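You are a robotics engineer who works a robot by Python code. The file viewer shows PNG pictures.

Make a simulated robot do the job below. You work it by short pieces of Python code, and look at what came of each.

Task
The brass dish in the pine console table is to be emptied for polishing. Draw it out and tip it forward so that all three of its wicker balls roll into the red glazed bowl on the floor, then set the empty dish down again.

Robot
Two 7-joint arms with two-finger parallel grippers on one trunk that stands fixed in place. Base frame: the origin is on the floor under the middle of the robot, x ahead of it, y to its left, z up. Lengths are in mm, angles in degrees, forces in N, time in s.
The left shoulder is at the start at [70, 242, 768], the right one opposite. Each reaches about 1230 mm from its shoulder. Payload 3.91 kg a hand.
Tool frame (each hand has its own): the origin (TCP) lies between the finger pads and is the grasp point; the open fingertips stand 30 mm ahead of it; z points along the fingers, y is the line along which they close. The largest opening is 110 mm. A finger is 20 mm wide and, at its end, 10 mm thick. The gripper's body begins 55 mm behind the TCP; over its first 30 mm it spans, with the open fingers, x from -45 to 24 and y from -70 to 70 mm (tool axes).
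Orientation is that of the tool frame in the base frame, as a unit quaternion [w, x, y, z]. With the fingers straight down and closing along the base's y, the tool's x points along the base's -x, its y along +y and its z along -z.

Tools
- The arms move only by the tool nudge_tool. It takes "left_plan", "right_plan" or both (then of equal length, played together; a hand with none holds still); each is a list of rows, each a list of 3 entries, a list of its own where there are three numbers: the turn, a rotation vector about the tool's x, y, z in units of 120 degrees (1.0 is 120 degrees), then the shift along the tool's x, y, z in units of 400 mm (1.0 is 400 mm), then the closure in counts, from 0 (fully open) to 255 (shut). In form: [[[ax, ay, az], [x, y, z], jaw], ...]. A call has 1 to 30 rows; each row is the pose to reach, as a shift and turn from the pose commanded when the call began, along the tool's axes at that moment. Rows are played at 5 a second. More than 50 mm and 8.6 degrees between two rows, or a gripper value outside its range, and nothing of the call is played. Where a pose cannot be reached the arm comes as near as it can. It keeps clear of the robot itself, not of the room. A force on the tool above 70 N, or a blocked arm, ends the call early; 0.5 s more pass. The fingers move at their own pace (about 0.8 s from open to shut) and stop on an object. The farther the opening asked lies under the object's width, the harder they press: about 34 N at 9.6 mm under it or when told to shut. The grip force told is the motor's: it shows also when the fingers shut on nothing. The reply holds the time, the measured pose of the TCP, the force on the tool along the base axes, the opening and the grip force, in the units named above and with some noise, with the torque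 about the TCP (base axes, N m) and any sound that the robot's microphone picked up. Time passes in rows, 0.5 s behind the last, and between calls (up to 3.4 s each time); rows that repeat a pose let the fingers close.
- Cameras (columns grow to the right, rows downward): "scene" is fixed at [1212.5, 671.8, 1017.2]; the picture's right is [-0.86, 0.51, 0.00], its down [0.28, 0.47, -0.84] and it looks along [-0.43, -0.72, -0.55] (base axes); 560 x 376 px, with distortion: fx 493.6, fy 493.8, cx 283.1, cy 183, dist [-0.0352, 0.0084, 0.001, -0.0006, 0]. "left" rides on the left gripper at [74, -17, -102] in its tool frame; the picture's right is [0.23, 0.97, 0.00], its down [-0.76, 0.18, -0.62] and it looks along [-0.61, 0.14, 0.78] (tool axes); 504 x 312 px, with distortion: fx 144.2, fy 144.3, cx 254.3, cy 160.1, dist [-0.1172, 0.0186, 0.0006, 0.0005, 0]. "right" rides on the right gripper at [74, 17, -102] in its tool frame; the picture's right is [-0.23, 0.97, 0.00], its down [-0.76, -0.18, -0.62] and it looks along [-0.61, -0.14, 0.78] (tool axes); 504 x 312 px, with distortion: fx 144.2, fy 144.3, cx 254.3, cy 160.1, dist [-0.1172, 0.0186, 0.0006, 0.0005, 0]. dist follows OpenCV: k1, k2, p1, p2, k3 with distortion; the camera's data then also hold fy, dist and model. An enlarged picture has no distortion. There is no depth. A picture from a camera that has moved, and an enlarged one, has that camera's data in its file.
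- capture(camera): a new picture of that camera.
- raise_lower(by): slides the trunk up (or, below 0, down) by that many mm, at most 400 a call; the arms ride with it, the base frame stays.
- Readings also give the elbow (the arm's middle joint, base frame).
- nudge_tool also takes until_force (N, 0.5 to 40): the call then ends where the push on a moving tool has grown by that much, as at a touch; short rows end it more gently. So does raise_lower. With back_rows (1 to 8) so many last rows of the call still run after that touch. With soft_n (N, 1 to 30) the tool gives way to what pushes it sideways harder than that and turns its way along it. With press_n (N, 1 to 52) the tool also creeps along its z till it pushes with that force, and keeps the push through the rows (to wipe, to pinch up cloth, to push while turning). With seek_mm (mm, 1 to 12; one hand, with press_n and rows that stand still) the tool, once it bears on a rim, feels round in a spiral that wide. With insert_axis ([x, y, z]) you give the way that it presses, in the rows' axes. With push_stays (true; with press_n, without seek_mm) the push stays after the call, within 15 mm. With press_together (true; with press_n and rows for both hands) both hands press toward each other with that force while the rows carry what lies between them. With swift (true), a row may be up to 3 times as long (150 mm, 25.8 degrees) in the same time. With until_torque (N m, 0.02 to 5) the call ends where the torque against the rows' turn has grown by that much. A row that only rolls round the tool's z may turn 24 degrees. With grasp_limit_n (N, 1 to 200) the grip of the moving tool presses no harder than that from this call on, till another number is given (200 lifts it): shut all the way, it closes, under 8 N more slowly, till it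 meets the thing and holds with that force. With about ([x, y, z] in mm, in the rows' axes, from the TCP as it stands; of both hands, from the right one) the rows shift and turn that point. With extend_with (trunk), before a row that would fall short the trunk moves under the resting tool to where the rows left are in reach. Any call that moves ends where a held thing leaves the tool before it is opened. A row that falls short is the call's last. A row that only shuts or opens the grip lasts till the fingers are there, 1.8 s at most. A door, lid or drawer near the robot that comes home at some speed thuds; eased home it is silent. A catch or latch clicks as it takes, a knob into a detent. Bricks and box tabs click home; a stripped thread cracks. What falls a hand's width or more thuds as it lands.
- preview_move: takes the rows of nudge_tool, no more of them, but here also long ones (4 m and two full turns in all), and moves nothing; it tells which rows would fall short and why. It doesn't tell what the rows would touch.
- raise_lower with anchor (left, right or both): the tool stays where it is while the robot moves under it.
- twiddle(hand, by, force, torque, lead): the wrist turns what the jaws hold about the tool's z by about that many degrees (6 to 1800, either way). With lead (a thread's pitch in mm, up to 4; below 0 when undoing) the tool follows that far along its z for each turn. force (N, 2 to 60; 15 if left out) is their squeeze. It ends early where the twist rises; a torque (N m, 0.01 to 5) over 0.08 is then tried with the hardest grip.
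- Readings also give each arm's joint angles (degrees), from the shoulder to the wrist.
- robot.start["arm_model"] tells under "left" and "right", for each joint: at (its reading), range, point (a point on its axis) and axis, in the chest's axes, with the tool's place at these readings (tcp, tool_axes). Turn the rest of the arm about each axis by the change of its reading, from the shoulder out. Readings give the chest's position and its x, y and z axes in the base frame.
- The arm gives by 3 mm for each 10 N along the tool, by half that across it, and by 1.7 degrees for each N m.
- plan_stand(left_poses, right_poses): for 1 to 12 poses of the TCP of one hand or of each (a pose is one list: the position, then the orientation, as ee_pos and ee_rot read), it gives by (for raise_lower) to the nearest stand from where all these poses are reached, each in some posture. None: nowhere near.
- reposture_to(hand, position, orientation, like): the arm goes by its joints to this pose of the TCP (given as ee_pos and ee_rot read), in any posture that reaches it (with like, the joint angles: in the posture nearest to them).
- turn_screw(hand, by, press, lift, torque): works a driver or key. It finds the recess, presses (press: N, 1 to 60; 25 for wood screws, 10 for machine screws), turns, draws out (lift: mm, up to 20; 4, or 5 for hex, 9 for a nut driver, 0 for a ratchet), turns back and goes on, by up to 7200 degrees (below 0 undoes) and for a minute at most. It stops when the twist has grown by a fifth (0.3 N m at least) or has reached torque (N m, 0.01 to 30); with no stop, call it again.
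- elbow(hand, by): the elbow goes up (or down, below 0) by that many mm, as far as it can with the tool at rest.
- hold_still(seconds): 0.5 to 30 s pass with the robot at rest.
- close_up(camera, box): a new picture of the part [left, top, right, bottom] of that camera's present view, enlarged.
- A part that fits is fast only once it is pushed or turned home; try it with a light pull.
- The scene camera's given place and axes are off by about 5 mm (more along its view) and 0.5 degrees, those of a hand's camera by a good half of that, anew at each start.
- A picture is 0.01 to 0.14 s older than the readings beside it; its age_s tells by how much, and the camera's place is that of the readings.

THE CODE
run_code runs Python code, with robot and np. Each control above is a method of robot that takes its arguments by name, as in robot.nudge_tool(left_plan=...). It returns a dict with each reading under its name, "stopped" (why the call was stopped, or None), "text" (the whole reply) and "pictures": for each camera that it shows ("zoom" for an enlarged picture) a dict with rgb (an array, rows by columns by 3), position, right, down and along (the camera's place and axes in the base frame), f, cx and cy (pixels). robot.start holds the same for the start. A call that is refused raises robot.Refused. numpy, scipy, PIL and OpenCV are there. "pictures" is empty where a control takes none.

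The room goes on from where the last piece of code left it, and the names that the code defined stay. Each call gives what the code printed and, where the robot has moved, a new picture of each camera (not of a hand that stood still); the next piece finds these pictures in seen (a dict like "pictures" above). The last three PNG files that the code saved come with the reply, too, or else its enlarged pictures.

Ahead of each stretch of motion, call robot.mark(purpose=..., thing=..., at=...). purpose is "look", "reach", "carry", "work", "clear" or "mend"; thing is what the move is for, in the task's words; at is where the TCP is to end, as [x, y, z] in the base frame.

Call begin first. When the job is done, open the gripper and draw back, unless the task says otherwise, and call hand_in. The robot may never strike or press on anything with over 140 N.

Request:
begin()

```text
The code runs in /workdir/runs/start0.
t: 0.0
left_ee_pos: [886.5, 20.1, 505.4]
left_ee_rot: [0.0, -0.001, 1.0, 0.001]
left_ft_force: [-0.6, 0.0, 0.2]
left_torque: [0.02, -0.01, 0.04]
left_width: 110.0
left_gripper_force: 0.0
left_joint angles: [58.0, 11.9, -44.2, 80.3, 47.9, -115.5, 45.1]
left_elbow: [537.4, 329.3, 509.0]
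right_ee_pos: [457.9, -449.2, 489.6]
right_ee_rot: [-0.001, -0.001, 1.0, 0.0]
right_ft_force: [0.4, 0.1, 0.3]
right_torque: [0.02, 0.03, -0.02]
right_width: 110.0
right_gripper_force: 0.1
right_joint angles: [6.1, 95.4, -20.9, 138.4, 82.0, -76.0, 48.1]
right_elbow: [102.0, -780.0, 808.6]
trunk travel left (down, up): [-213.0, 727.0]
chest position: [6.8, -1.9, 768.2]
chest axes: [[1.0, 0.0002, -0.0079], [-0.0002, 1.0, 0.0037], [0.0079, -0.0037, 1.0]]
at 0 s; pictures: scene, right, left
```

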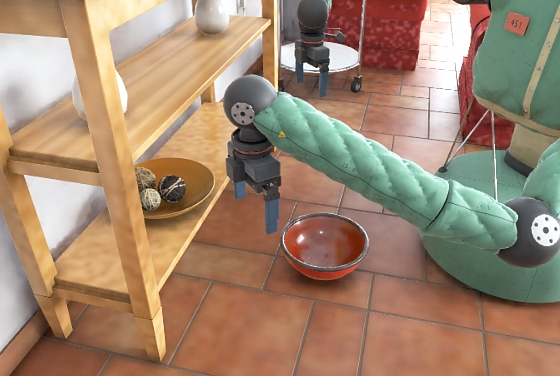

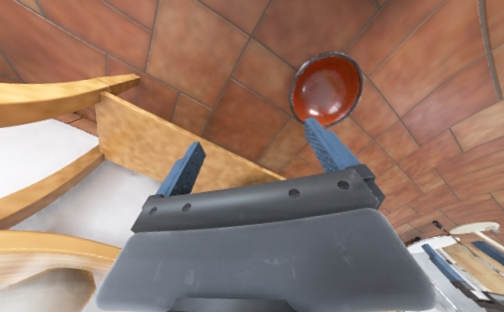

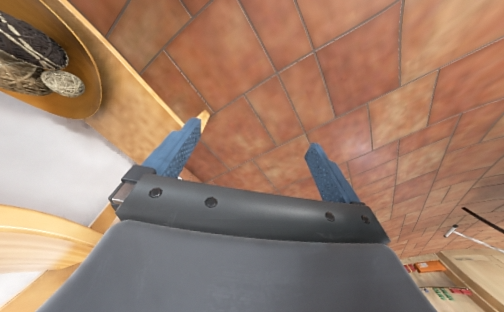

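```python
import numpy as np, cv2
from PIL import Image
s=robot.start
print(s.keys())
print(s['arm_model'])
for k,p in s['pictures'].items():
    print(k,{a:b for a,b in p.items() if a!='rgb'})
z1=robot.close_up(camera='scene',box=[120,140,240,230])
z2=robot.close_up(camera='scene',box=[265,200,385,290])
for z in (z1,z2):
    print({a:b for a,b in z['pictures']['zoom'].items() if a!='rgb'}, z['pictures']['zoom']['rgb'].shape)
```

```text
dict_keys(['stopped', 'text', 't', 'left_ee_pos', 'left_ee_rot', 'left_ft_force', 'left_torque', 'left_width', 'left_gripper_force', 'left_joint angles', 'left_elbow', 'right_ee_pos', 'right_ee_rot', 'right_ft_force', 'right_torque', 'right_width', 'right_gripper_force', 'right_joint angles', 'right_elbow', 'trunk travel left (down, up)', 'chest position', 'chest axes', 'pictures', 'arm_model'])
{'left': {'at': [58.0, 11.92, -44.22, 80.32, 47.93, -115.52, 45.08], 'range': [[-66.0, 170.0], [-23.0, 147.0], [-147.0, 147.0], [2.0, 144.0], [-164.0, 164.0], [-115.0, 115.0], [-172.0, 172.0]], 'point': [[63.9, 158.7, 0.6], [63.9, 245.3, 0.3], [199.2, 278.5, -82.9], [533.3, 330.7, -257.0], [661.5, 240.8, -208.2], [875.7, 24.9, -57.5], [876.5, 24.5, -112.5]], 'axis': [[0.0, -1.0, 0.0037], [0.5233, 0.0031, 0.8522], [-0.8338, -0.2046, 0.5128], [-0.2388, -0.7037, -0.6691], [-0.6309, 0.6363, -0.444], [-0.708, -0.7062, -0.006], [-0.0146, 0.0061, 0.9999]], 'slides': [False, False, False, False, False, False, False], 'tcp': [878.5, 23.7, -247.5], 'tool_axes': [[-0.9999, -0.0002, -0.0146], [-0.0001, 1.0, -0.0061], [0.0146, -0.0061, -0.9999]]}, 'right': {'at': [6.06, 95.42, -20.91, 138.38, 82.0, -76.04, 48.07], 'range': [[-66.0, 170.0], [-23.0, 147.0], [-147.0, 147.0], [2.0, 144.0], [-164.0, 164.0], [-115.0, 115.0], [-172.0, 172.0]], 'point': [[63.9, -153.0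, 1.8], [63.9, -239.7, 2.1], [62.2, -401.1, 17.9], [94.1, -779.1, 45.7], [224.7, -689.5, 3.4], [445.8, -444.8, -77.1], [446.6, -445.2, -132.1]], 'axis': [[0.0, -1.0, 0.0037], [-0.9936, -0.0004, -0.1133], [-0.0107, -0.9952, 0.0975], [0.2492, 0.0918, 0.9641], [0.6513, 0.7209, -0.237], [0.7444, -0.6675, 0.0154], [0.0144, -0.007, -0.9999]], 'slides': [False, False, False, False, False, False, False], 'tcp': [448.5, -446.1, -267.0], 'tool_axes': [[-0.9999, -0.0009, -0.0144], [-0.0008, 1.0, -0.007], [0.0144, -0.007, -0.9999]]}}
scene {'position': array([1212.5,  671.8, 1017.2]), 'right': array([-0.8598,  0.5106,  0.    ]), 'down': array([ 0.2806,  0.4724, -0.8355]), 'along': array([-0.4267, -0.7184, -0.5494]), 'f': 493.6, 'cx': 283.1, 'cy': 183.0, 'fy': 493.8, 'dist': array([-0.0352,  0.0084,  0.001 , -0.0006,  0.    ]), 'model': 'radial', 'age_s': 0.121}
right {'position': array([ 383.9, -432.3,  592.2]), 'right': array([ 2.278e-01,  9.737e-01, -5.000e-04]), 'down': array([ 0.7616, -0.1778,  0.6231]), 'along': array([ 0.6067, -0.1424, -0.7821]), 'f': 144.2, 'cx': 254.3, 'cy': 160.1, 'fy': 144.3, 'dist': array([-0.1172,  0.0186,  0.0006,  0.0005,  0.    ]), 'model': 'radial', 'age_s': 0.119}
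left {'position': array([812.4,   2.9, 608.4]), 'right': array([-2.283e-01,  9.736e-01,  1.000e-04]), 'down': array([0.7619, 0.1786, 0.6225]), 'along': array([ 0.6061,  0.1422, -0.7826]), 'f': 144.2, 'cx': 254.3, 'cy': 160.1, 'fy': 144.3, 'dist': array([-0.1172,  0.0186,  0.0006,  0.0005,  0.    ]), 'model': 'radial', 'age_s': 0.137}
{'position': array([1212.5,  671.8, 1017.2]), 'right': array([-0.8598,  0.5106,  0.    ]), 'down': array([ 0.2806,  0.4724, -0.8355]), 'along': array([-0.4267, -0.7184, -0.5494]), 'f': 2053.0, 'cx': 710.0, 'cy': 179.6, 'age_s': 0.121} (375, 560, 3)
{'position': array([1212.5,  671.8, 1017.2]), 'right': array([-0.8598,  0.5106,  0.    ]), 'down': array([ 0.2806,  0.4724, -0.8355]), 'along': array([-0.4267, -0.7184, -0.5494]), 'f': 2053.0, 'cx': 104.9, 'cy': -70.8, 'age_s': 0.121} (375, 560, 3)
at 0 s; pictures: 002_zoom.png, 003_zoom.png
```

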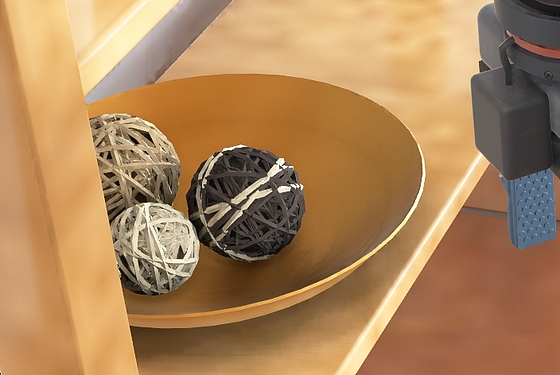

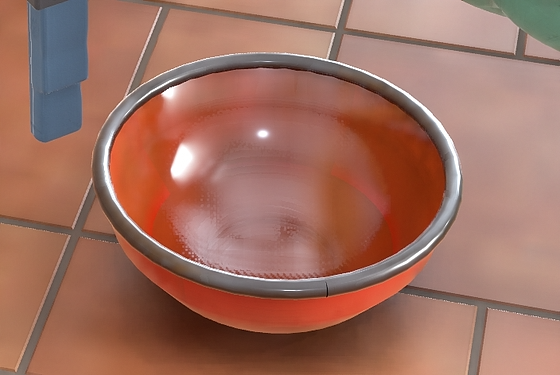

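```python
def ray(p,u,v):
    if 'dist' in p:
        K=np.array([[p['f'],0,p['cx']],[0,p.get('fy',p['f']),p['cy']],[0,0,1]])
        xy=cv2.undistortPointsIter(np.array([[[u,v]]],float),K,np.array(p['dist']),None,None,(cv2.TERM_CRITERIA_COUNT|cv2.TERM_CRITERIA_EPS,100,1e-9))[0,0]
    else:
        xy=[(u-p['cx'])/p['f'],(v-p['cy'])/p['f']]
    d=p['along']+xy[0]*p['right']+xy[1]*p['down']
    return np.array(p['position']),d/np.linalg.norm(d)
def proj(p,X):
    X=np.atleast_2d(X)-p['position']
    z=X@p['along'];x=X@p['right']/z;y=X@p['down']/z
    if 'dist' in p:
        k1,k2,p1,p2,k3=p['dist'];r2=x*x+y*y
        c=1+k1*r2+k2*r2**2+k3*r2**3
        x,y=x*c+2*p1*x*y+p2*(r2+2*x*x),y*c+p1*(r2+2*y*y)+2*p2*x*y
    return np.c_[p['f']*x+p['cx'],p.get('fy',p['f'])*y+p['cy']]
def onz(p,u,v,z):
    o,d=ray(p,u,v);return o+d*(z-o[2])/d[2]
def tri(*rs):
    A=np.zeros((3,3));b=np.zeros(3)
    for o,d in rs:
        M=np.eye(3)-np.outer(d,d);A+=M;b+=M@o
    X=np.linalg.solve(A,b)
    return X,[np.linalg.norm(np.cross(X-o,d)) for o,d in rs]
def save(p,name,sc=2):
    im=p['rgb'] if isinstance(p,dict) else p
    Image.fromarray(im).resize((int(im.shape[1]*sc),int(im.shape[0]*sc)),Image.LANCZOS).save(name)
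def cu(cam,box):
    return robot.close_up(camera=cam,box=box)['pictures']['zoom']
Z1=z1['pictures']['zoom'];Z2=z2['pictures']['zoom']
S0=s['pictures']['scene'];L0=s['pictures']['left'];R0=s['pictures']['right']
ZL=cu('left',[0,0,230,150])
save(S0,'a.png',2.5);save(ZL,'b.png',2);save(L0,'c.png',2.5)
print({a:b for a,b in ZL.items() if a!='rgb'},ZL['rgb'].shape)
```

```text
{'position': array([812.4,   2.9, 608.4]), 'right': array([-2.283e-01,  9.736e-01,  1.000e-04]), 'down': array([0.7619, 0.1786, 0.6225]), 'along': array([ 0.6061,  0.1422, -0.7826]), 'f': 241.0, 'cx': 525.0, 'cy': 329.5, 'age_s': 0.137} (313, 504, 3)
at 0 s; pictures: a.png, b.png, c.png
```

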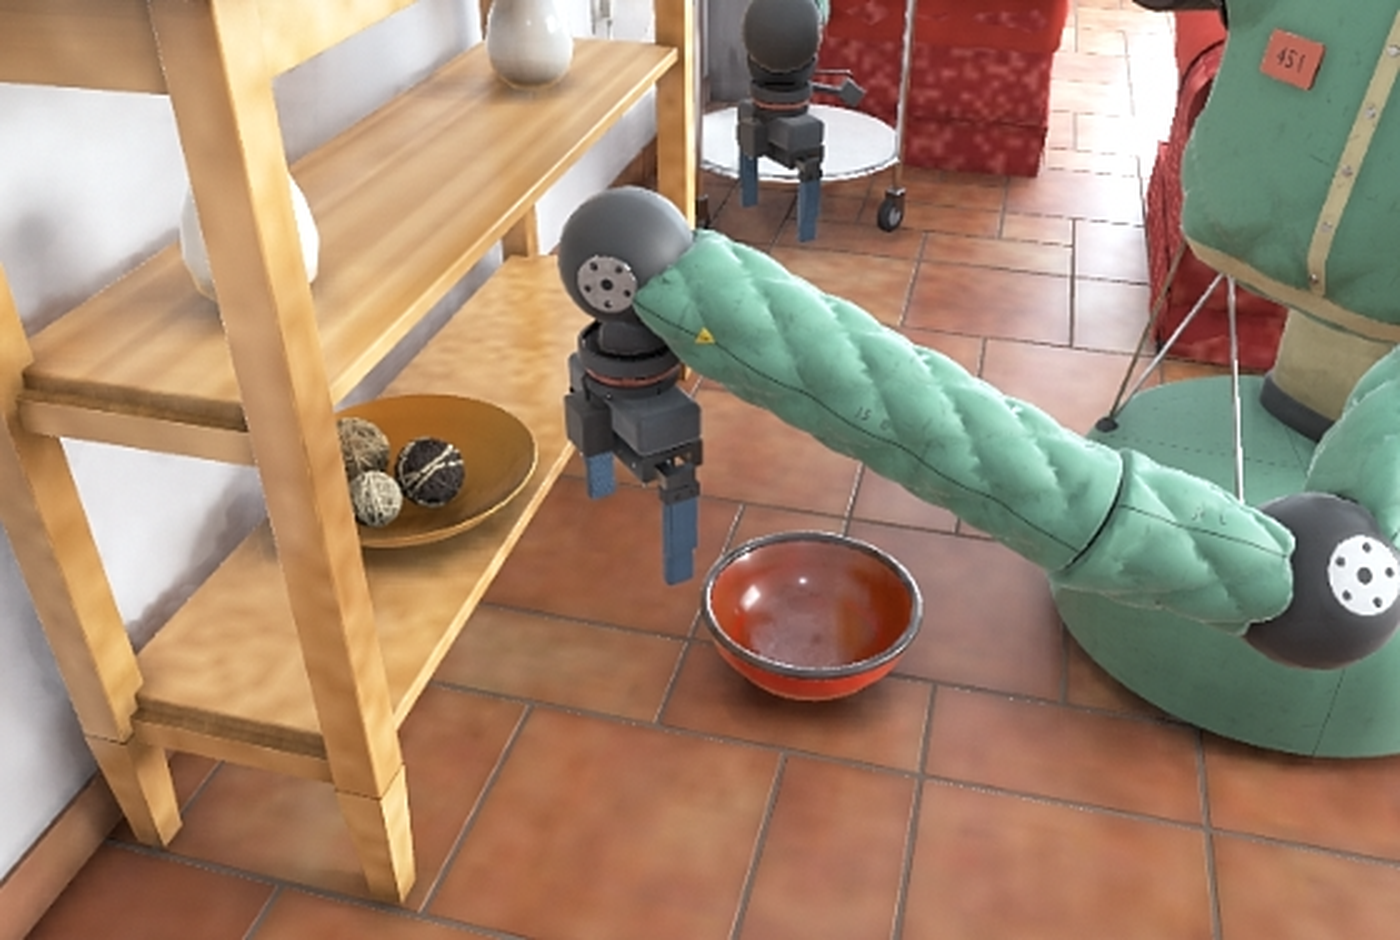

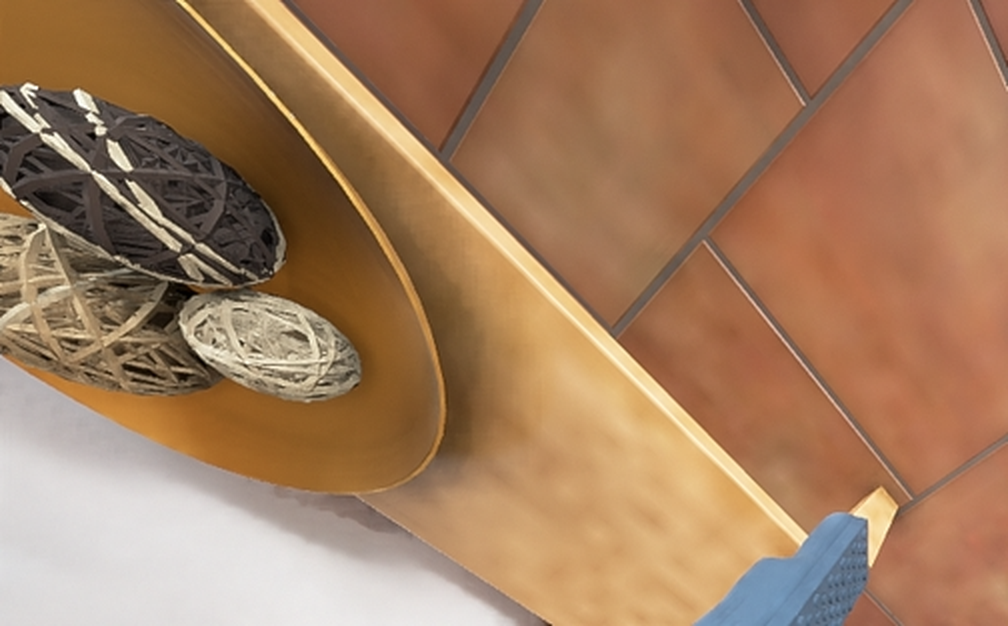

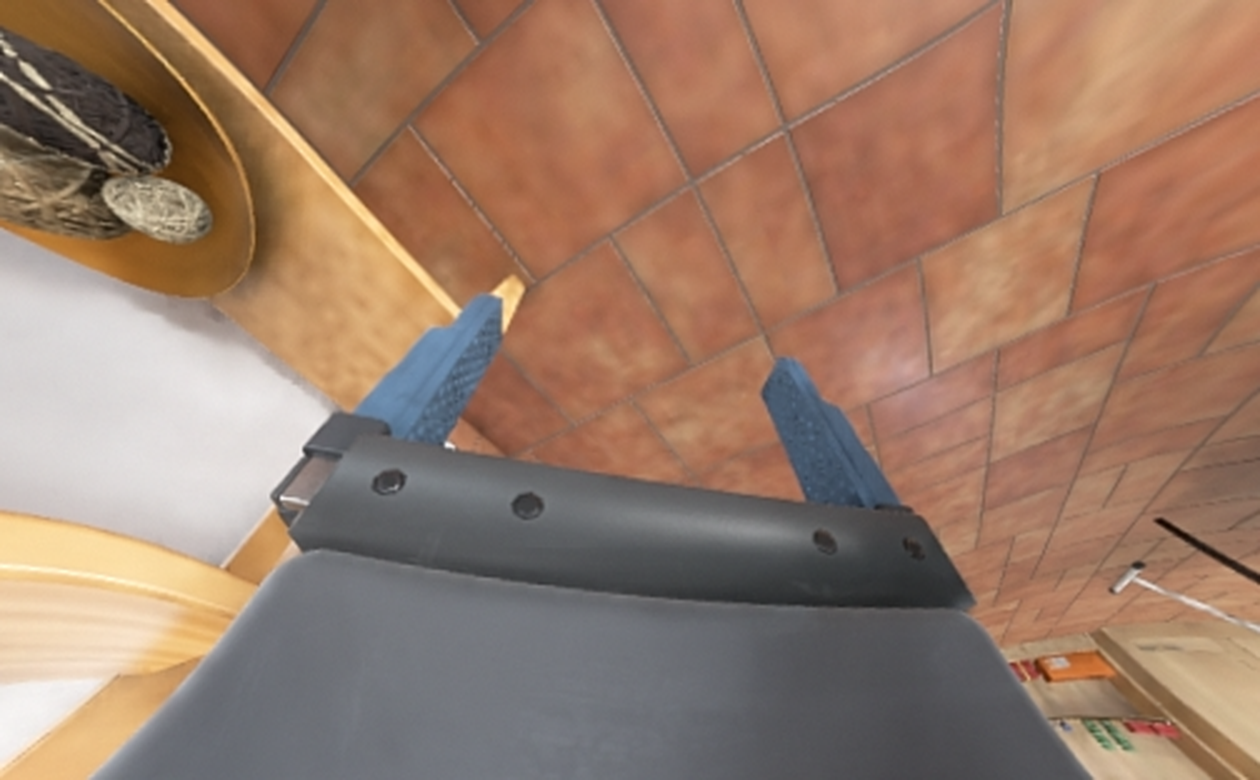

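```python
ZR=cu('right',[270,40,390,135])
ZR2=cu('right',[0,50,300,260])
save(ZR,'a.png',2);save(ZR2,'b.png',2);save(R0,'c.png',2.5)
print(onz(S0,404/2.5,903/2.5,0),onz(S0,165/2.5,848/2.5,0), onz(ZL,885/2,488/2,0))
def plane(p,a,b):
    o,d1=ray(p,*a);o,d2=ray(p,*b);n=np.cross(d1,d2);n/=np.linalg.norm(n);return n,n@o
n1,c1=plane(S0,(398/2.5,728/2.5),(570/2.5,452/2.5))
for uv in [(280/2,0),(810/2,535/2)]:
    o,d=ray(ZL,*uv);print(o+d*(c1-n1@o)/(n1@d))
print(tri(ray(Z1,153,249),ray(ZL,272/2,345/2)))
print(tri(ray(Z1,245,203),ray(ZL,140/2,190/2)))
# floor checks
print(onz(S0,529/2.5,707/2.5,0),onz(ZL,708/2,234/2,0))
print(onz(S0,422/2.5,912/2.5,0),onz(ZL,912/2,502/2,0))
```

```text
[1078.5625601  -131.78455826    0.        ] [1267.40240411 -318.61852182    0.        ] [1063.37500631 -151.36968912    0.        ]
[ 794.44726658 -416.91224386  194.53223516]
[1035.8848176  -162.87899644  206.12261884]
(array([ 961.86067757, -479.325752  ,  231.9796134 ]), [np.float64(4.545207016810785), np.float64(4.545207016810756)])
(array([ 891.16693145, -495.78274442,  233.80491676]), [np.float64(3.447149187317099), np.float64(3.4471491873173092)])
[ 865.33996927 -314.80582662    0.        ] [ 856.39532466 -319.7193624     0.        ]
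[1066.99473046 -113.09250871    0.        ] [1073.74903991 -117.32573596    0.        ]
at 0 s; pictures: a.png, b.png, c.png
```

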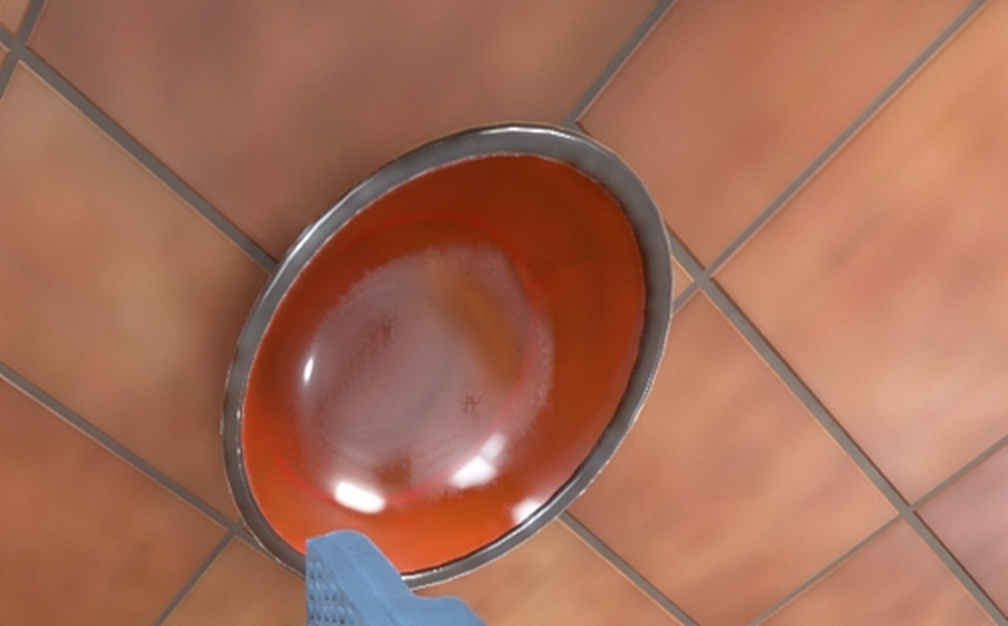

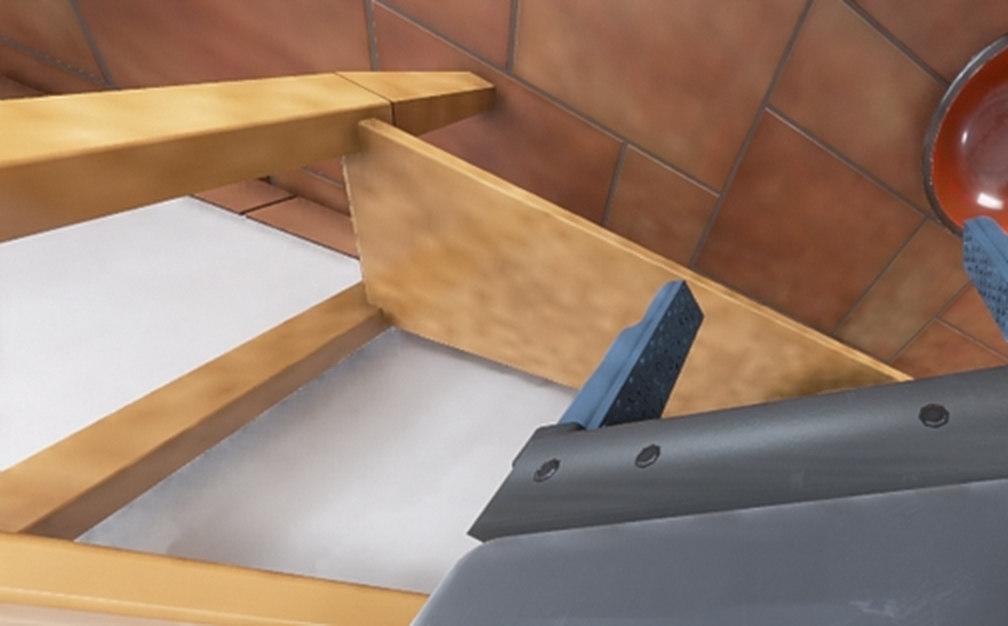

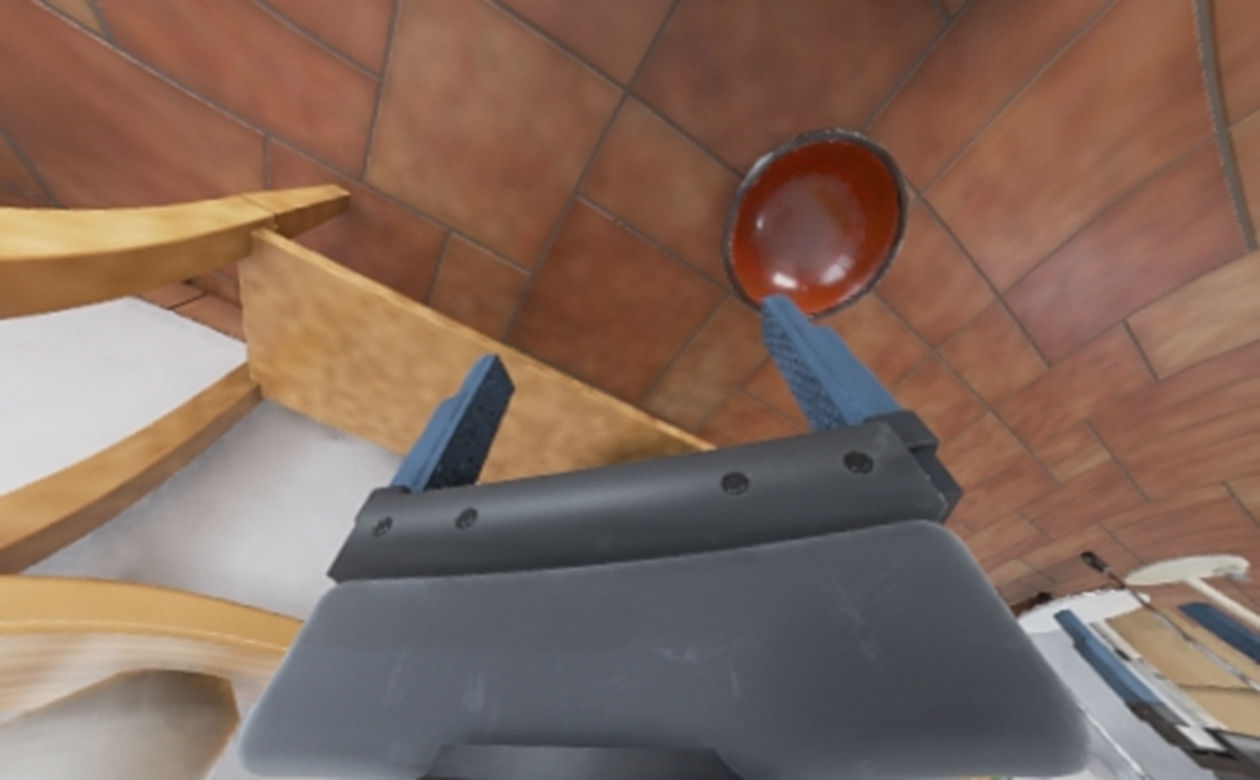

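```python
def topdown(p,z,x0,x1,y0,y1,res=1.0):
    xs=np.arange(x0,x1,res);ys=np.arange(y1,y0,-res)
    X,Y=np.meshgrid(xs,ys)
    P=np.c_[X.ravel(),Y.ravel(),np.full(X.size,z)]
    uv=proj(p,P).astype(np.float32)
    bad=((P-p['position'])@p['along'])<=0
    uv[bad]=-10
    return cv2.remap(p['rgb'],uv[:,0].reshape(X.shape),uv[:,1].reshape(X.shape),cv2.INTER_CUBIC)
for n,p in zip('abc',(S0,L0,R0)):
    im=topdown(p,0,200,1300,-800,300)
    save(im,n+'.png',1)
```

```text
at 0 s; pictures: a.png, b.png, c.png
```

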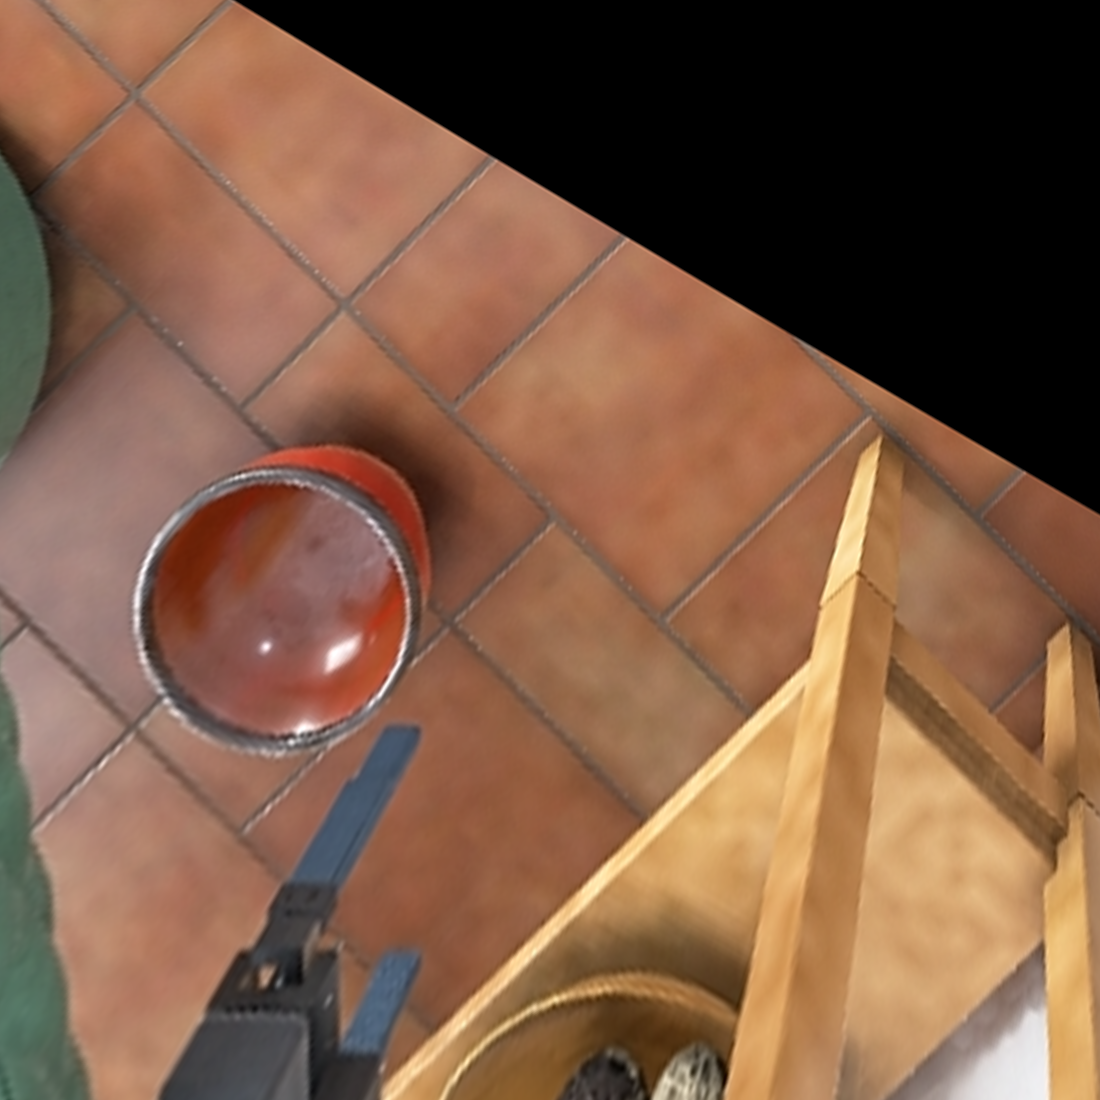

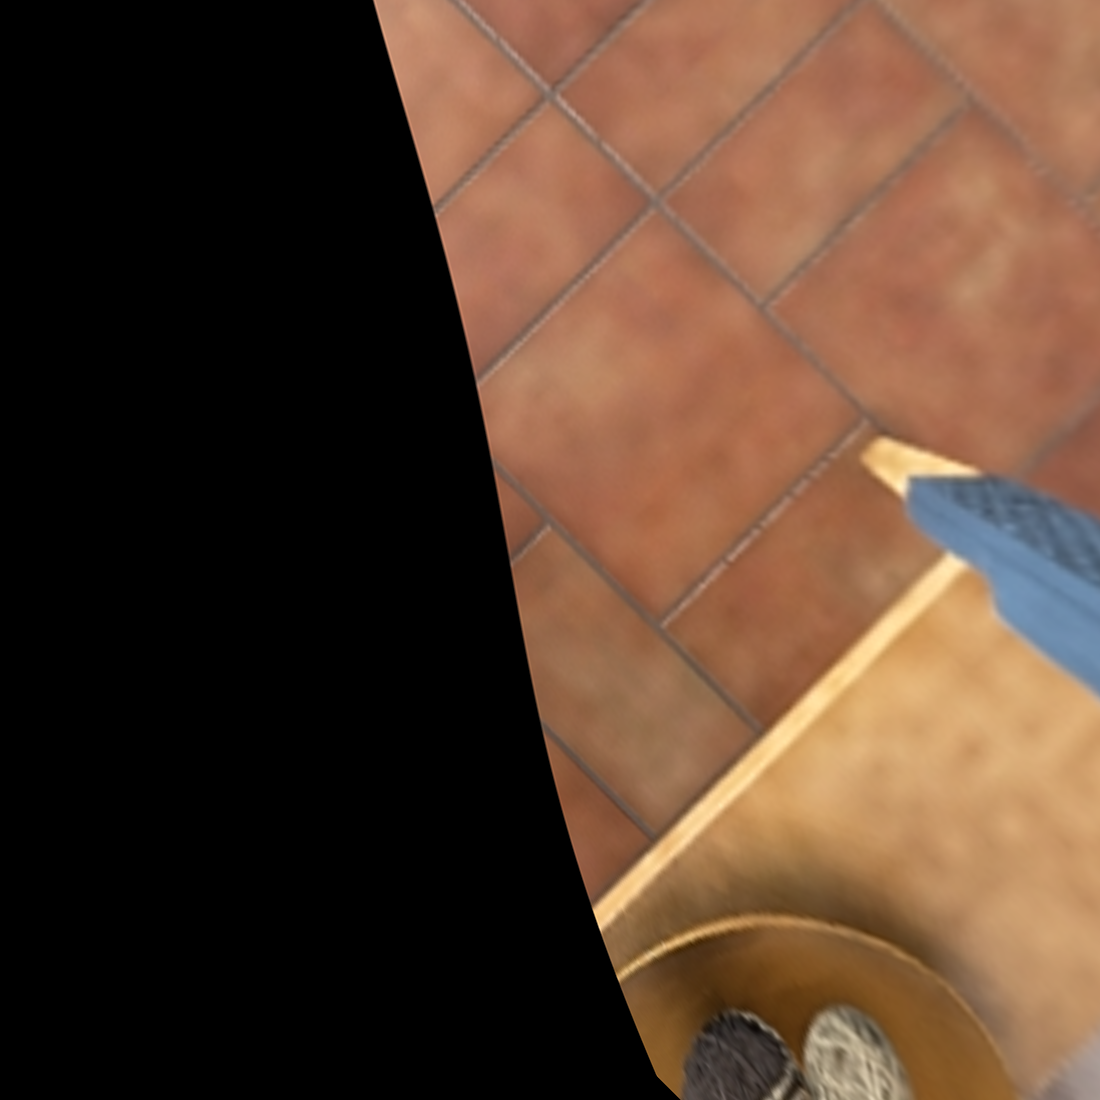

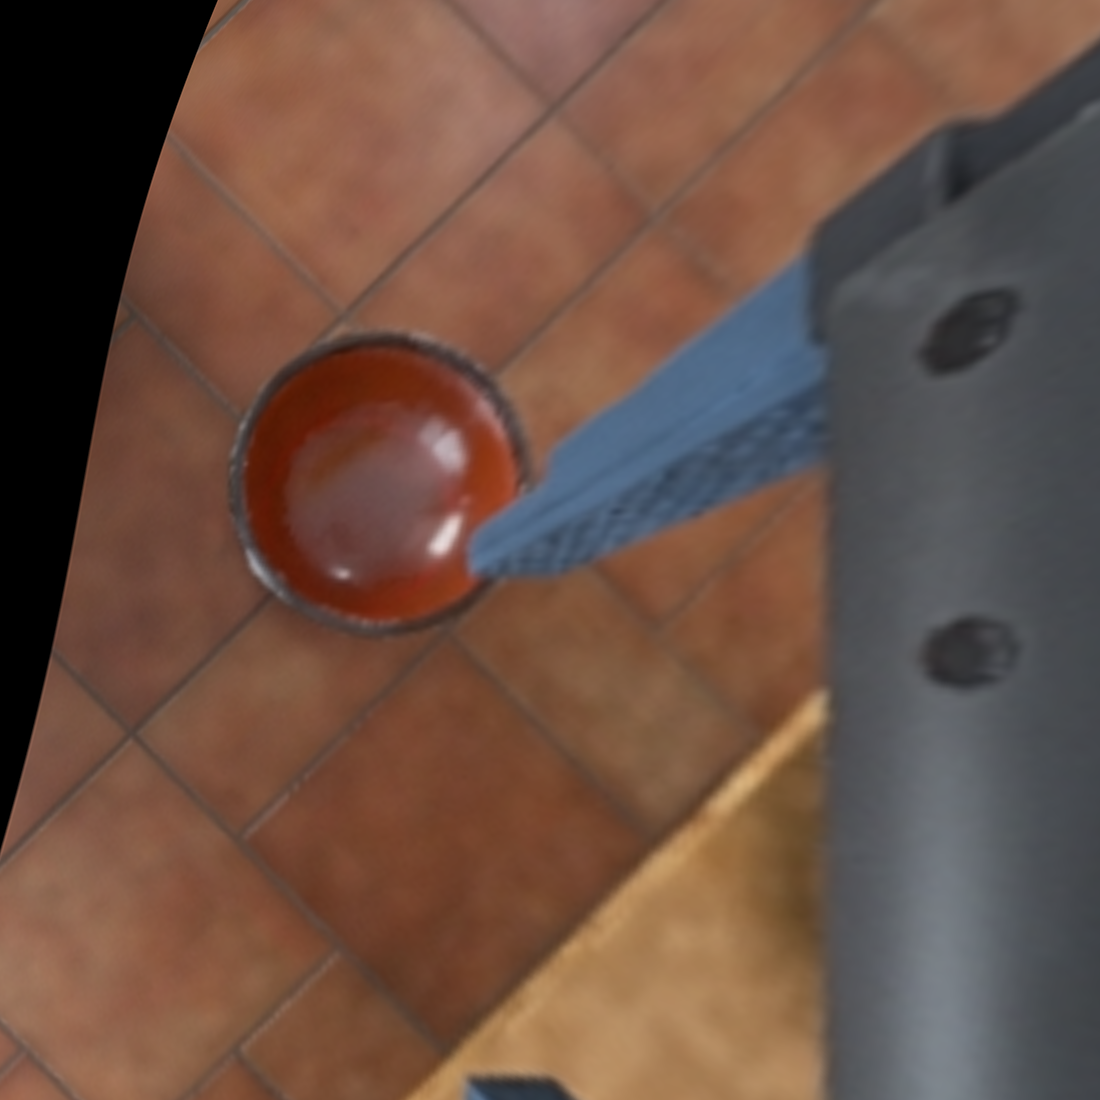

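```python
from scipy.optimize import least_squares
from scipy.spatial.transform import Rotation as Rot
cams={'s':S0,'l':L0,'r':R0}
obs={'A':{'s':(666,620),'l':(662,627),'r':(660,630)},'B':{'s':(553,521),'l':(551,524)},'C':{'s':(871,416),'l':(868,421)},
'D':{'s':(345,306),'r':(342,312)},'E':{'s':(450,622),'r':(452,633)},'F':{'s':(242,834),'r':(243,838)},'G':{'s':(135,729),'r':(133,735)},
'H':{'l':(551,96),'r':(553,108)},'I':{'l':(657,201),'r':(655,213)},'J':{'s':(133,309),'r':(131,314)}}
W=lambda uv:np.array([200+uv[0],300-uv[1],0.])
def adj(p,q):
    r=Rot.from_rotvec(np.radians(q[3:6]));o=dict(p);o['position']=p['position']+q[:3]
    for k in('right','down','along'):o[k]=r.apply(p[k])
    return o
keys=list(obs)
def res(x):
    r=[];Q={'s':x[:6],'l':x[6:12],'r':x[12:18]}
    for i,k in enumerate(keys):
        X=np.r_[x[18+2*i:20+2*i],0]
        for c,uv in obs[k].items():
            r+=list((proj(adj(cams[c],Q[c]),X)-proj(cams[c],W(uv)))[0]/0.5)
    r+=list(x[:3]/4)+list(x[3:6]/.35)
    for j in(6,12): r+=list(x[j:j+3]/2.2)+list(x[j+3:j+6]/.22)
    return r
x0=np.r_[np.zeros(18),np.concatenate([W(list(obs[k].values())[0])[:2] for k in keys])]
sol=least_squares(res,x0);print(sol.cost,sol.x[:18].reshape(3,6).round(2))
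QS,QL,QR=sol.x[:18].reshape(3,6)
def fitcirc(sets,x0):
    def r(x):
        o=[]
        for p,pts in sets:
            for uv in pts:
                X=onz(p,*uv,x[2]);o.append(np.hypot(*(X[:2]-x[:2]))-x[3])
        return o
    s=least_squares(r,x0);return s.x.round(1),np.round(s.fun,1)
dish_s=[(87,104),(150,84),(235,73),(300,78),(360,96),(405,126),(425,172),(415,211),(380,250),(320,289),(250,310),(180,319),(130,318)]
dish_l=[(u/2,v/2) for u,v in[(185,0),(270,92),(345,187),(410,282),(446,390),(432,462),(350,494),(250,478),(130,430),(30,375)]]
bowl_s=[(92,168),(110,113),(180,66),(275,53),(370,72),(440,124),(462,185),(440,243),(380,284),(290,298),(200,284),(120,231)]
bowl_r=[(u/2,v/2) for u,v in[(520,123),(610,148),(672,270),(645,400),(570,507),(470,574),(240,525),(221,420),(270,280),(340,200),(430,143)]]
for Q in ((QS,QL,QR),(QS*0,QL*0,QR*0)):
    print('dish',fitcirc([(adj(Z1,Q[0]),dish_s),(adj(ZL,Q[1]),dish_l)],[920,-500,250,150]))
    print('bowl',fitcirc([(adj(Z2,Q[0]),bowl_s),(adj(ZR,Q[2]),bowl_r)],[550,-220,100,130]))
Z3=cu('scene',[210,120,330,240]);save(Z3,'a.png',2)
Z4=cu('scene',[0,90,180,210]);save(Z4,'b.png',2)
Z5=cu('scene',[170,0,350,120]);save(Z5,'c.png',2)
```

```text
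8.653096507993979 [[-0.91 -0.67  2.93 -0.07 -0.13 -0.05]
 [ 1.06 -0.63 -1.43 -0.05 -0.11  0.02]
 [-0.78  0.83  0.39  0.19 -0.13  0.1 ]]
dish (array([ 914.4, -516.4,  245.4,  152.2]), array([-2.6, -1.7, -0.3, -1. , -1.5,  0. ,  1.7,  3.1,  2.9,  5.4,  2.7,
        0.3, -1.6, -0.5, -2.6, -4. , -1.4, -2.7, -2.5, -2.1,  0.3,  3.1,
        5.1]))
bowl (array([ 550.2, -217.3,   98.5,  129.5]), array([-4.2, -2.3,  0.3,  1.5,  3.7,  1.5,  0.9,  2.7,  4.1,  1.8,  0.8,
       -3.9, -2.6, -2.7, -3.5, -2.2,  0.9,  2.2,  4.7,  1.5, -0.6, -2.1,
       -2.5]))
dish (array([ 915.5, -518.5,  240.8,  152.5]), array([-5.6, -4.2, -1.8, -1.6, -1.1,  1.3,  3.5,  5. ,  4.9,  7.2,  4.3,
        1.6, -0.7, -1. , -3.9, -6.2, -4.2, -5.8, -5. , -2.9,  1.3,  5.8,
        9. ]))
bowl (array([ 549.7, -218.1,   94.6,  129.8]), array([-5.3, -3.5, -0.5,  1.5,  4.5,  2.6,  2. ,  3.5,  4.5,  2. ,  0.6,
       -4.6, -3.7, -3.8, -4.4, -2.6,  1.2,  3.4,  6.5,  2.6, -0.5, -2.5,
       -3.3]))
at 0 s; pictures: a.png, b.png, c.png
```

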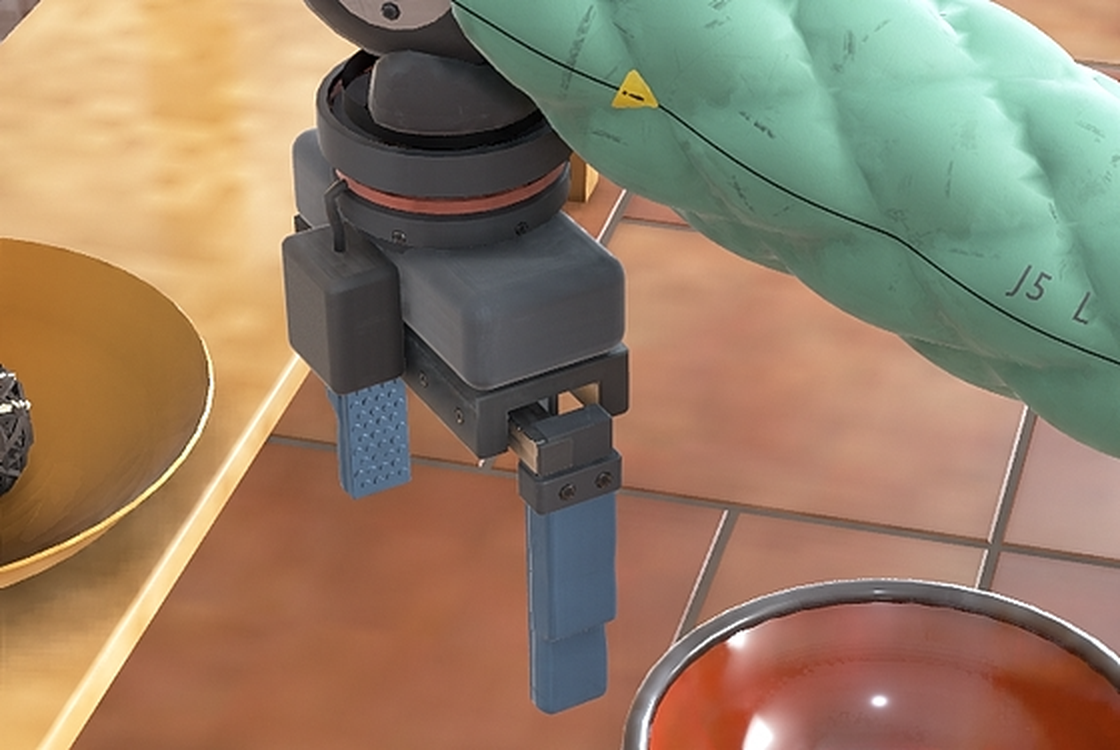

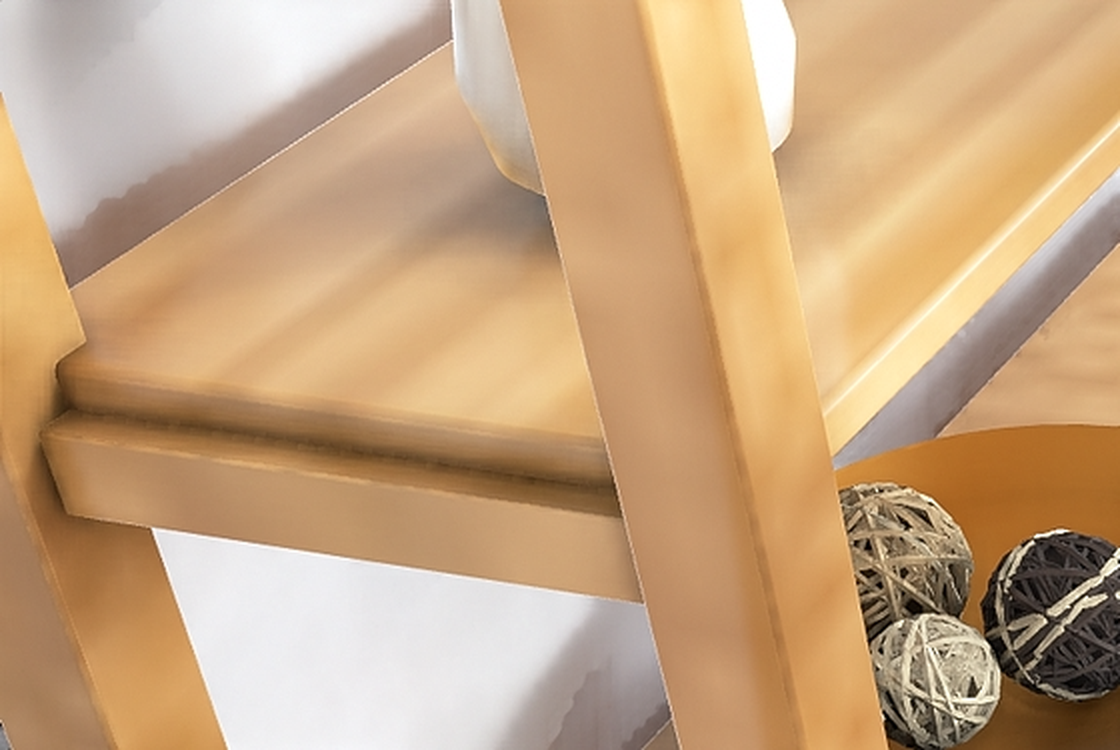

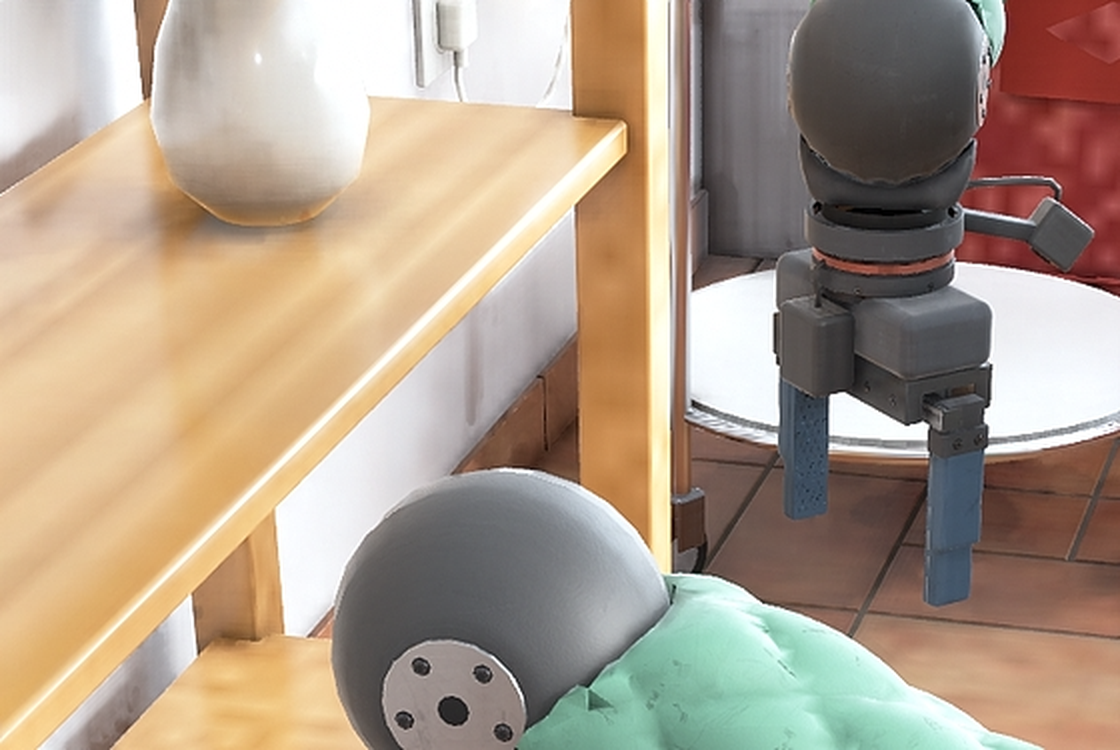

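```python
def q2R(q): return Rot.from_quat([q[1],q[2],q[3],q[0]]).as_matrix()
def R2q(R):
    q=Rot.from_matrix(R).as_quat();return [q[3],q[0],q[1],q[2]]
PL=np.array(s['left_ee_pos']);RL=q2R(s['left_ee_rot']);PR=np.array(s['right_ee_pos']);RR=q2R(s['right_ee_rot'])
for Z,P,R in((Z3,PL,RL),(Z5,PR,RR)):
    for t in ([-10,65,30],[10,65,30],[-10,-55,30],[10,-55,30]):
        print(t,(proj(adj(Z,QS),P+R@t)*2).round(0),(proj(Z,P+R@t)*2).round(0))
# shelf edges
Sa=adj(S0,QS);Z1a=adj(Z1,QS);ZLa=adj(ZL,QL);ZR2a=adj(ZR2,QR)
n1,c1=plane(Z1a,(338,373),(480,155))
for p,uv in [(ZLa,(252/2,0)),(ZLa,(800/2,545/2)),(ZR2a,(362/2,121/2)),(ZR2a,(895/2,380/2))]:
    o,d=ray(p,*uv);print('low shelf',o+d*(c1-n1@o)/(n1@d))
N=np.array([np.cos(np.radians(-44.5)),np.sin(np.radians(-44.5)),0])
for p,uv in [(adj(Z4,QS),(830/2,455/2)),(adj(Z5,QS),(625/2,155/2)),(adj(Z4,QS),(825/2,410/2))]:
    o,d=ray(p,*uv);print('mid shelf',o+d*(860-N@o)/(N@d))
def ori(yaw,pitch):
    y,p=np.radians([yaw,pitch]);h=np.array([np.cos(y),np.sin(y),0]);up=np.array([0,0,1.])
    z=h*np.cos(p)-up*np.sin(p);yy=-h*np.sin(p)-up*np.cos(p)
    return np.c_[np.cross(yy,z),yy,z]
cmdP,cmdR=PL.copy(),RL.copy()
def rows(poses):
    return [[list(np.degrees(Rot.from_matrix(cmdR.T@R).as_rotvec())/120),list(cmdR.T@(np.array(P)-cmdP)/400),float(j)] for P,R,j in poses]
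DC=np.array([914,-516,245.]);BC=np.array([550,-217,98.])
G=DC-N*135+[0,0,-10];Rg=ori(-44.5,30)
for yaw in(-45,-70,-90):
    h=ori(yaw,0)[:,2]
    r=robot.preview_move(left_plan=rows([(G-Rg[:,2]*130,Rg,150),(G,Rg,150),(G-N*320+[0,0,15],Rg,255),(BC-h*320+[0,0,150],ori(yaw,40),255),(BC-h*230+[0,0,225],ori(yaw,80),255)]))
    print(r['text'])
```

```text
[-10, 65, 30] [[543. 718.]] [[542. 708.]]
[10, 65, 30] [[605. 695.]] [[604. 684.]]
[-10, -55, 30] [[350. 504.]] [[349. 494.]]
[10, -55, 30] [[408. 484.]] [[407. 474.]]
[-10, 65, 30] [[926. 612.]] [[926. 606.]]
[10, 65, 30] [[962. 603.]] [[963. 597.]]
[-10, -55, 30] [[785. 526.]] [[786. 519.]]
[10, -55, 30] [[820. 517.]] [[821. 511.]]
low shelf [ 800.48285848 -412.49273428  212.2840852 ]
low shelf [1042.89823849 -168.09525562  217.07301636]
low shelf [ 348.04578133 -877.30135243  192.98183865]
low shelf [ 745.03048946 -428.02019676  259.44551287]
mid shelf [1048.26782115 -160.25256257  542.3810134 ]
mid shelf [ 343.62693936 -877.30033327  529.97388775]
mid shelf [1046.8275402  -161.71820311  557.21350674]
left hand would fall short: row 4 (row 4: the arm would meet the robot's body; short by 9.0 mm and 0.0 degrees; another posture of the arm reaches the last pose; with extend_with the robot looks for a place from which the rows are in reach)
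every row is in reach
every row is in reach
at 0 s; pictures: scene
```

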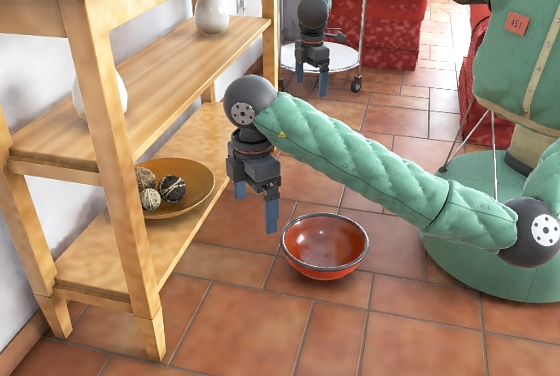

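```python
print(tri(ray(adj(Z5,QS),283/2,635/2),ray(ZR2a,362/2,281/2)))
def slerp(Ra,Rb,t): return Ra@Rot.from_rotvec(Rot.from_matrix(Ra.T@Rb).as_rotvec()*t).as_matrix()
def ease(n): return (1-np.cos(np.pi*np.arange(1,n+1)/n))/2
cmdJ=0
def show(r):
    for k in('stopped','t','left_ee_pos','left_ee_rot','left_ft_force','left_torque','left_width','left_gripper_force','left_joint angles','left_elbow','right_ee_pos','chest position'):print(k,r.get(k))
def play(poses,**kw):
    global cmdP,cmdR,cmdJ
    r=robot.nudge_tool(left_plan=rows(poses),**kw)
    if r['stopped'] is None: cmdP,cmdR,cmdJ=np.array(poses[-1][0],float),poses[-1][1],poses[-1][2]
    else: cmdP,cmdR,cmdJ=np.array(r['left_ee_pos']),q2R(r['left_ee_rot']),poses[-1][2]
    print(r['text']);return r
def line(P,R,j,n):
    return [(cmdP+(np.array(P)-cmdP)*t,slerp(cmdR,R,t),cmdJ+(j-cmdJ)*t) for t in ease(n)]
N=np.array([1,-1,0])/np.sqrt(2);UP=np.array([0,0,1.])
Rg=ori(-45,30);G=DC-N*135+[0,0,-10]
pre=G-Rg[:,2]*95
print(pre)
robot.mark(purpose='reach',thing='brass dish',at=list(pre))
r=play(line(pre,Rg,165,18))
```

```text
(array([  493.74407386, -1076.68995114,   184.44447228]), [np.float64(6.839173542370734), np.float64(6.8391735423707045)])
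[ 760.36520315 -362.36520315  282.5       ]
t: 4.8
left_ee_pos: [759.3, -362.3, 286.3]
left_ee_rot: [0.191, -0.331, 0.8, -0.463]
left_ft_force: [-0.8, 0.3, 0.1]
left_torque: [-0.02, 0.01, 0.02]
left_width: 38.1
left_gripper_force: 0.1
left_joint angles: [26.4, -8.0, -49.4, 80.8, 6.6, -43.6, 99.8]
left_elbow: [328.9, 140.3, 301.7]
right_ee_pos: [457.7, -449.1, 489.9]
right_ee_rot: [-0.001, -0.001, 1.0, 0.001]
right_ft_force: [-0.2, 0.1, 0.0]
right_torque: [0.02, -0.02, 0.0]
right_width: 110.0
right_gripper_force: 0.0
right_joint angles: [6.0, 94.8, -20.4, 138.3, 82.0, -76.9, 48.1]
right_elbow: [101.4, -781.4, 803.2]
left joints allow a turn about the tool's z of: [360.0, 0.0]
trunk travel left (down, up): [-213.0, 727.0]
chest position: [4.4, -2.9, 767.8]
chest axes: [[1.0, 0.0, -0.0061], [0.0, 1.0, 0.0055], [0.0061, -0.0055, 1.0]]
at 5 s; pictures: scene, left
```

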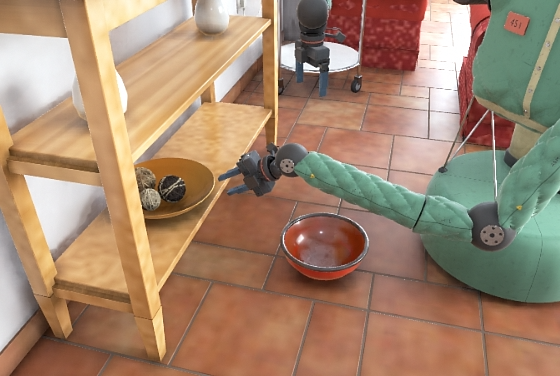

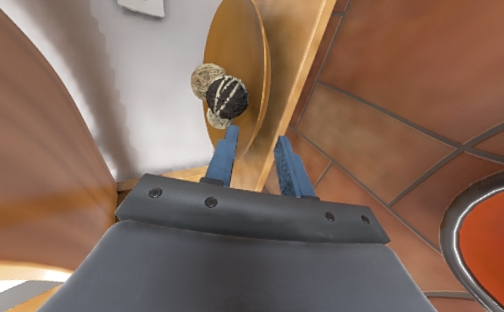

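```python
rr=robot.capture(camera='left');L1=rr['pictures']['left'];print(rr['text'])
ZL1=cu('left',[150,0,380,190]);ZS1=cu('scene',[130,135,290,235])
save(ZL1,'a.png',2.5);save(ZS1,'b.png',2);save(L1,'c.png',2.5)
print({a:b for a,b in ZL1.items() if a!='rgb'},ZL1['rgb'].shape)
```

```text
taken
{'position': array([ 649.1, -356.9,  350.6]), 'right': array([-0.5037,  0.1833, -0.8442]), 'down': array([0.0944, 0.9831, 0.1571]), 'along': array([ 8.587e-01, -7.000e-04, -5.125e-01]), 'f': 196.3, 'cx': 234.1, 'cy': 267.6, 'age_s': 0.119} (313, 504, 3)
at 5 s; pictures: a.png, b.png, c.png
```

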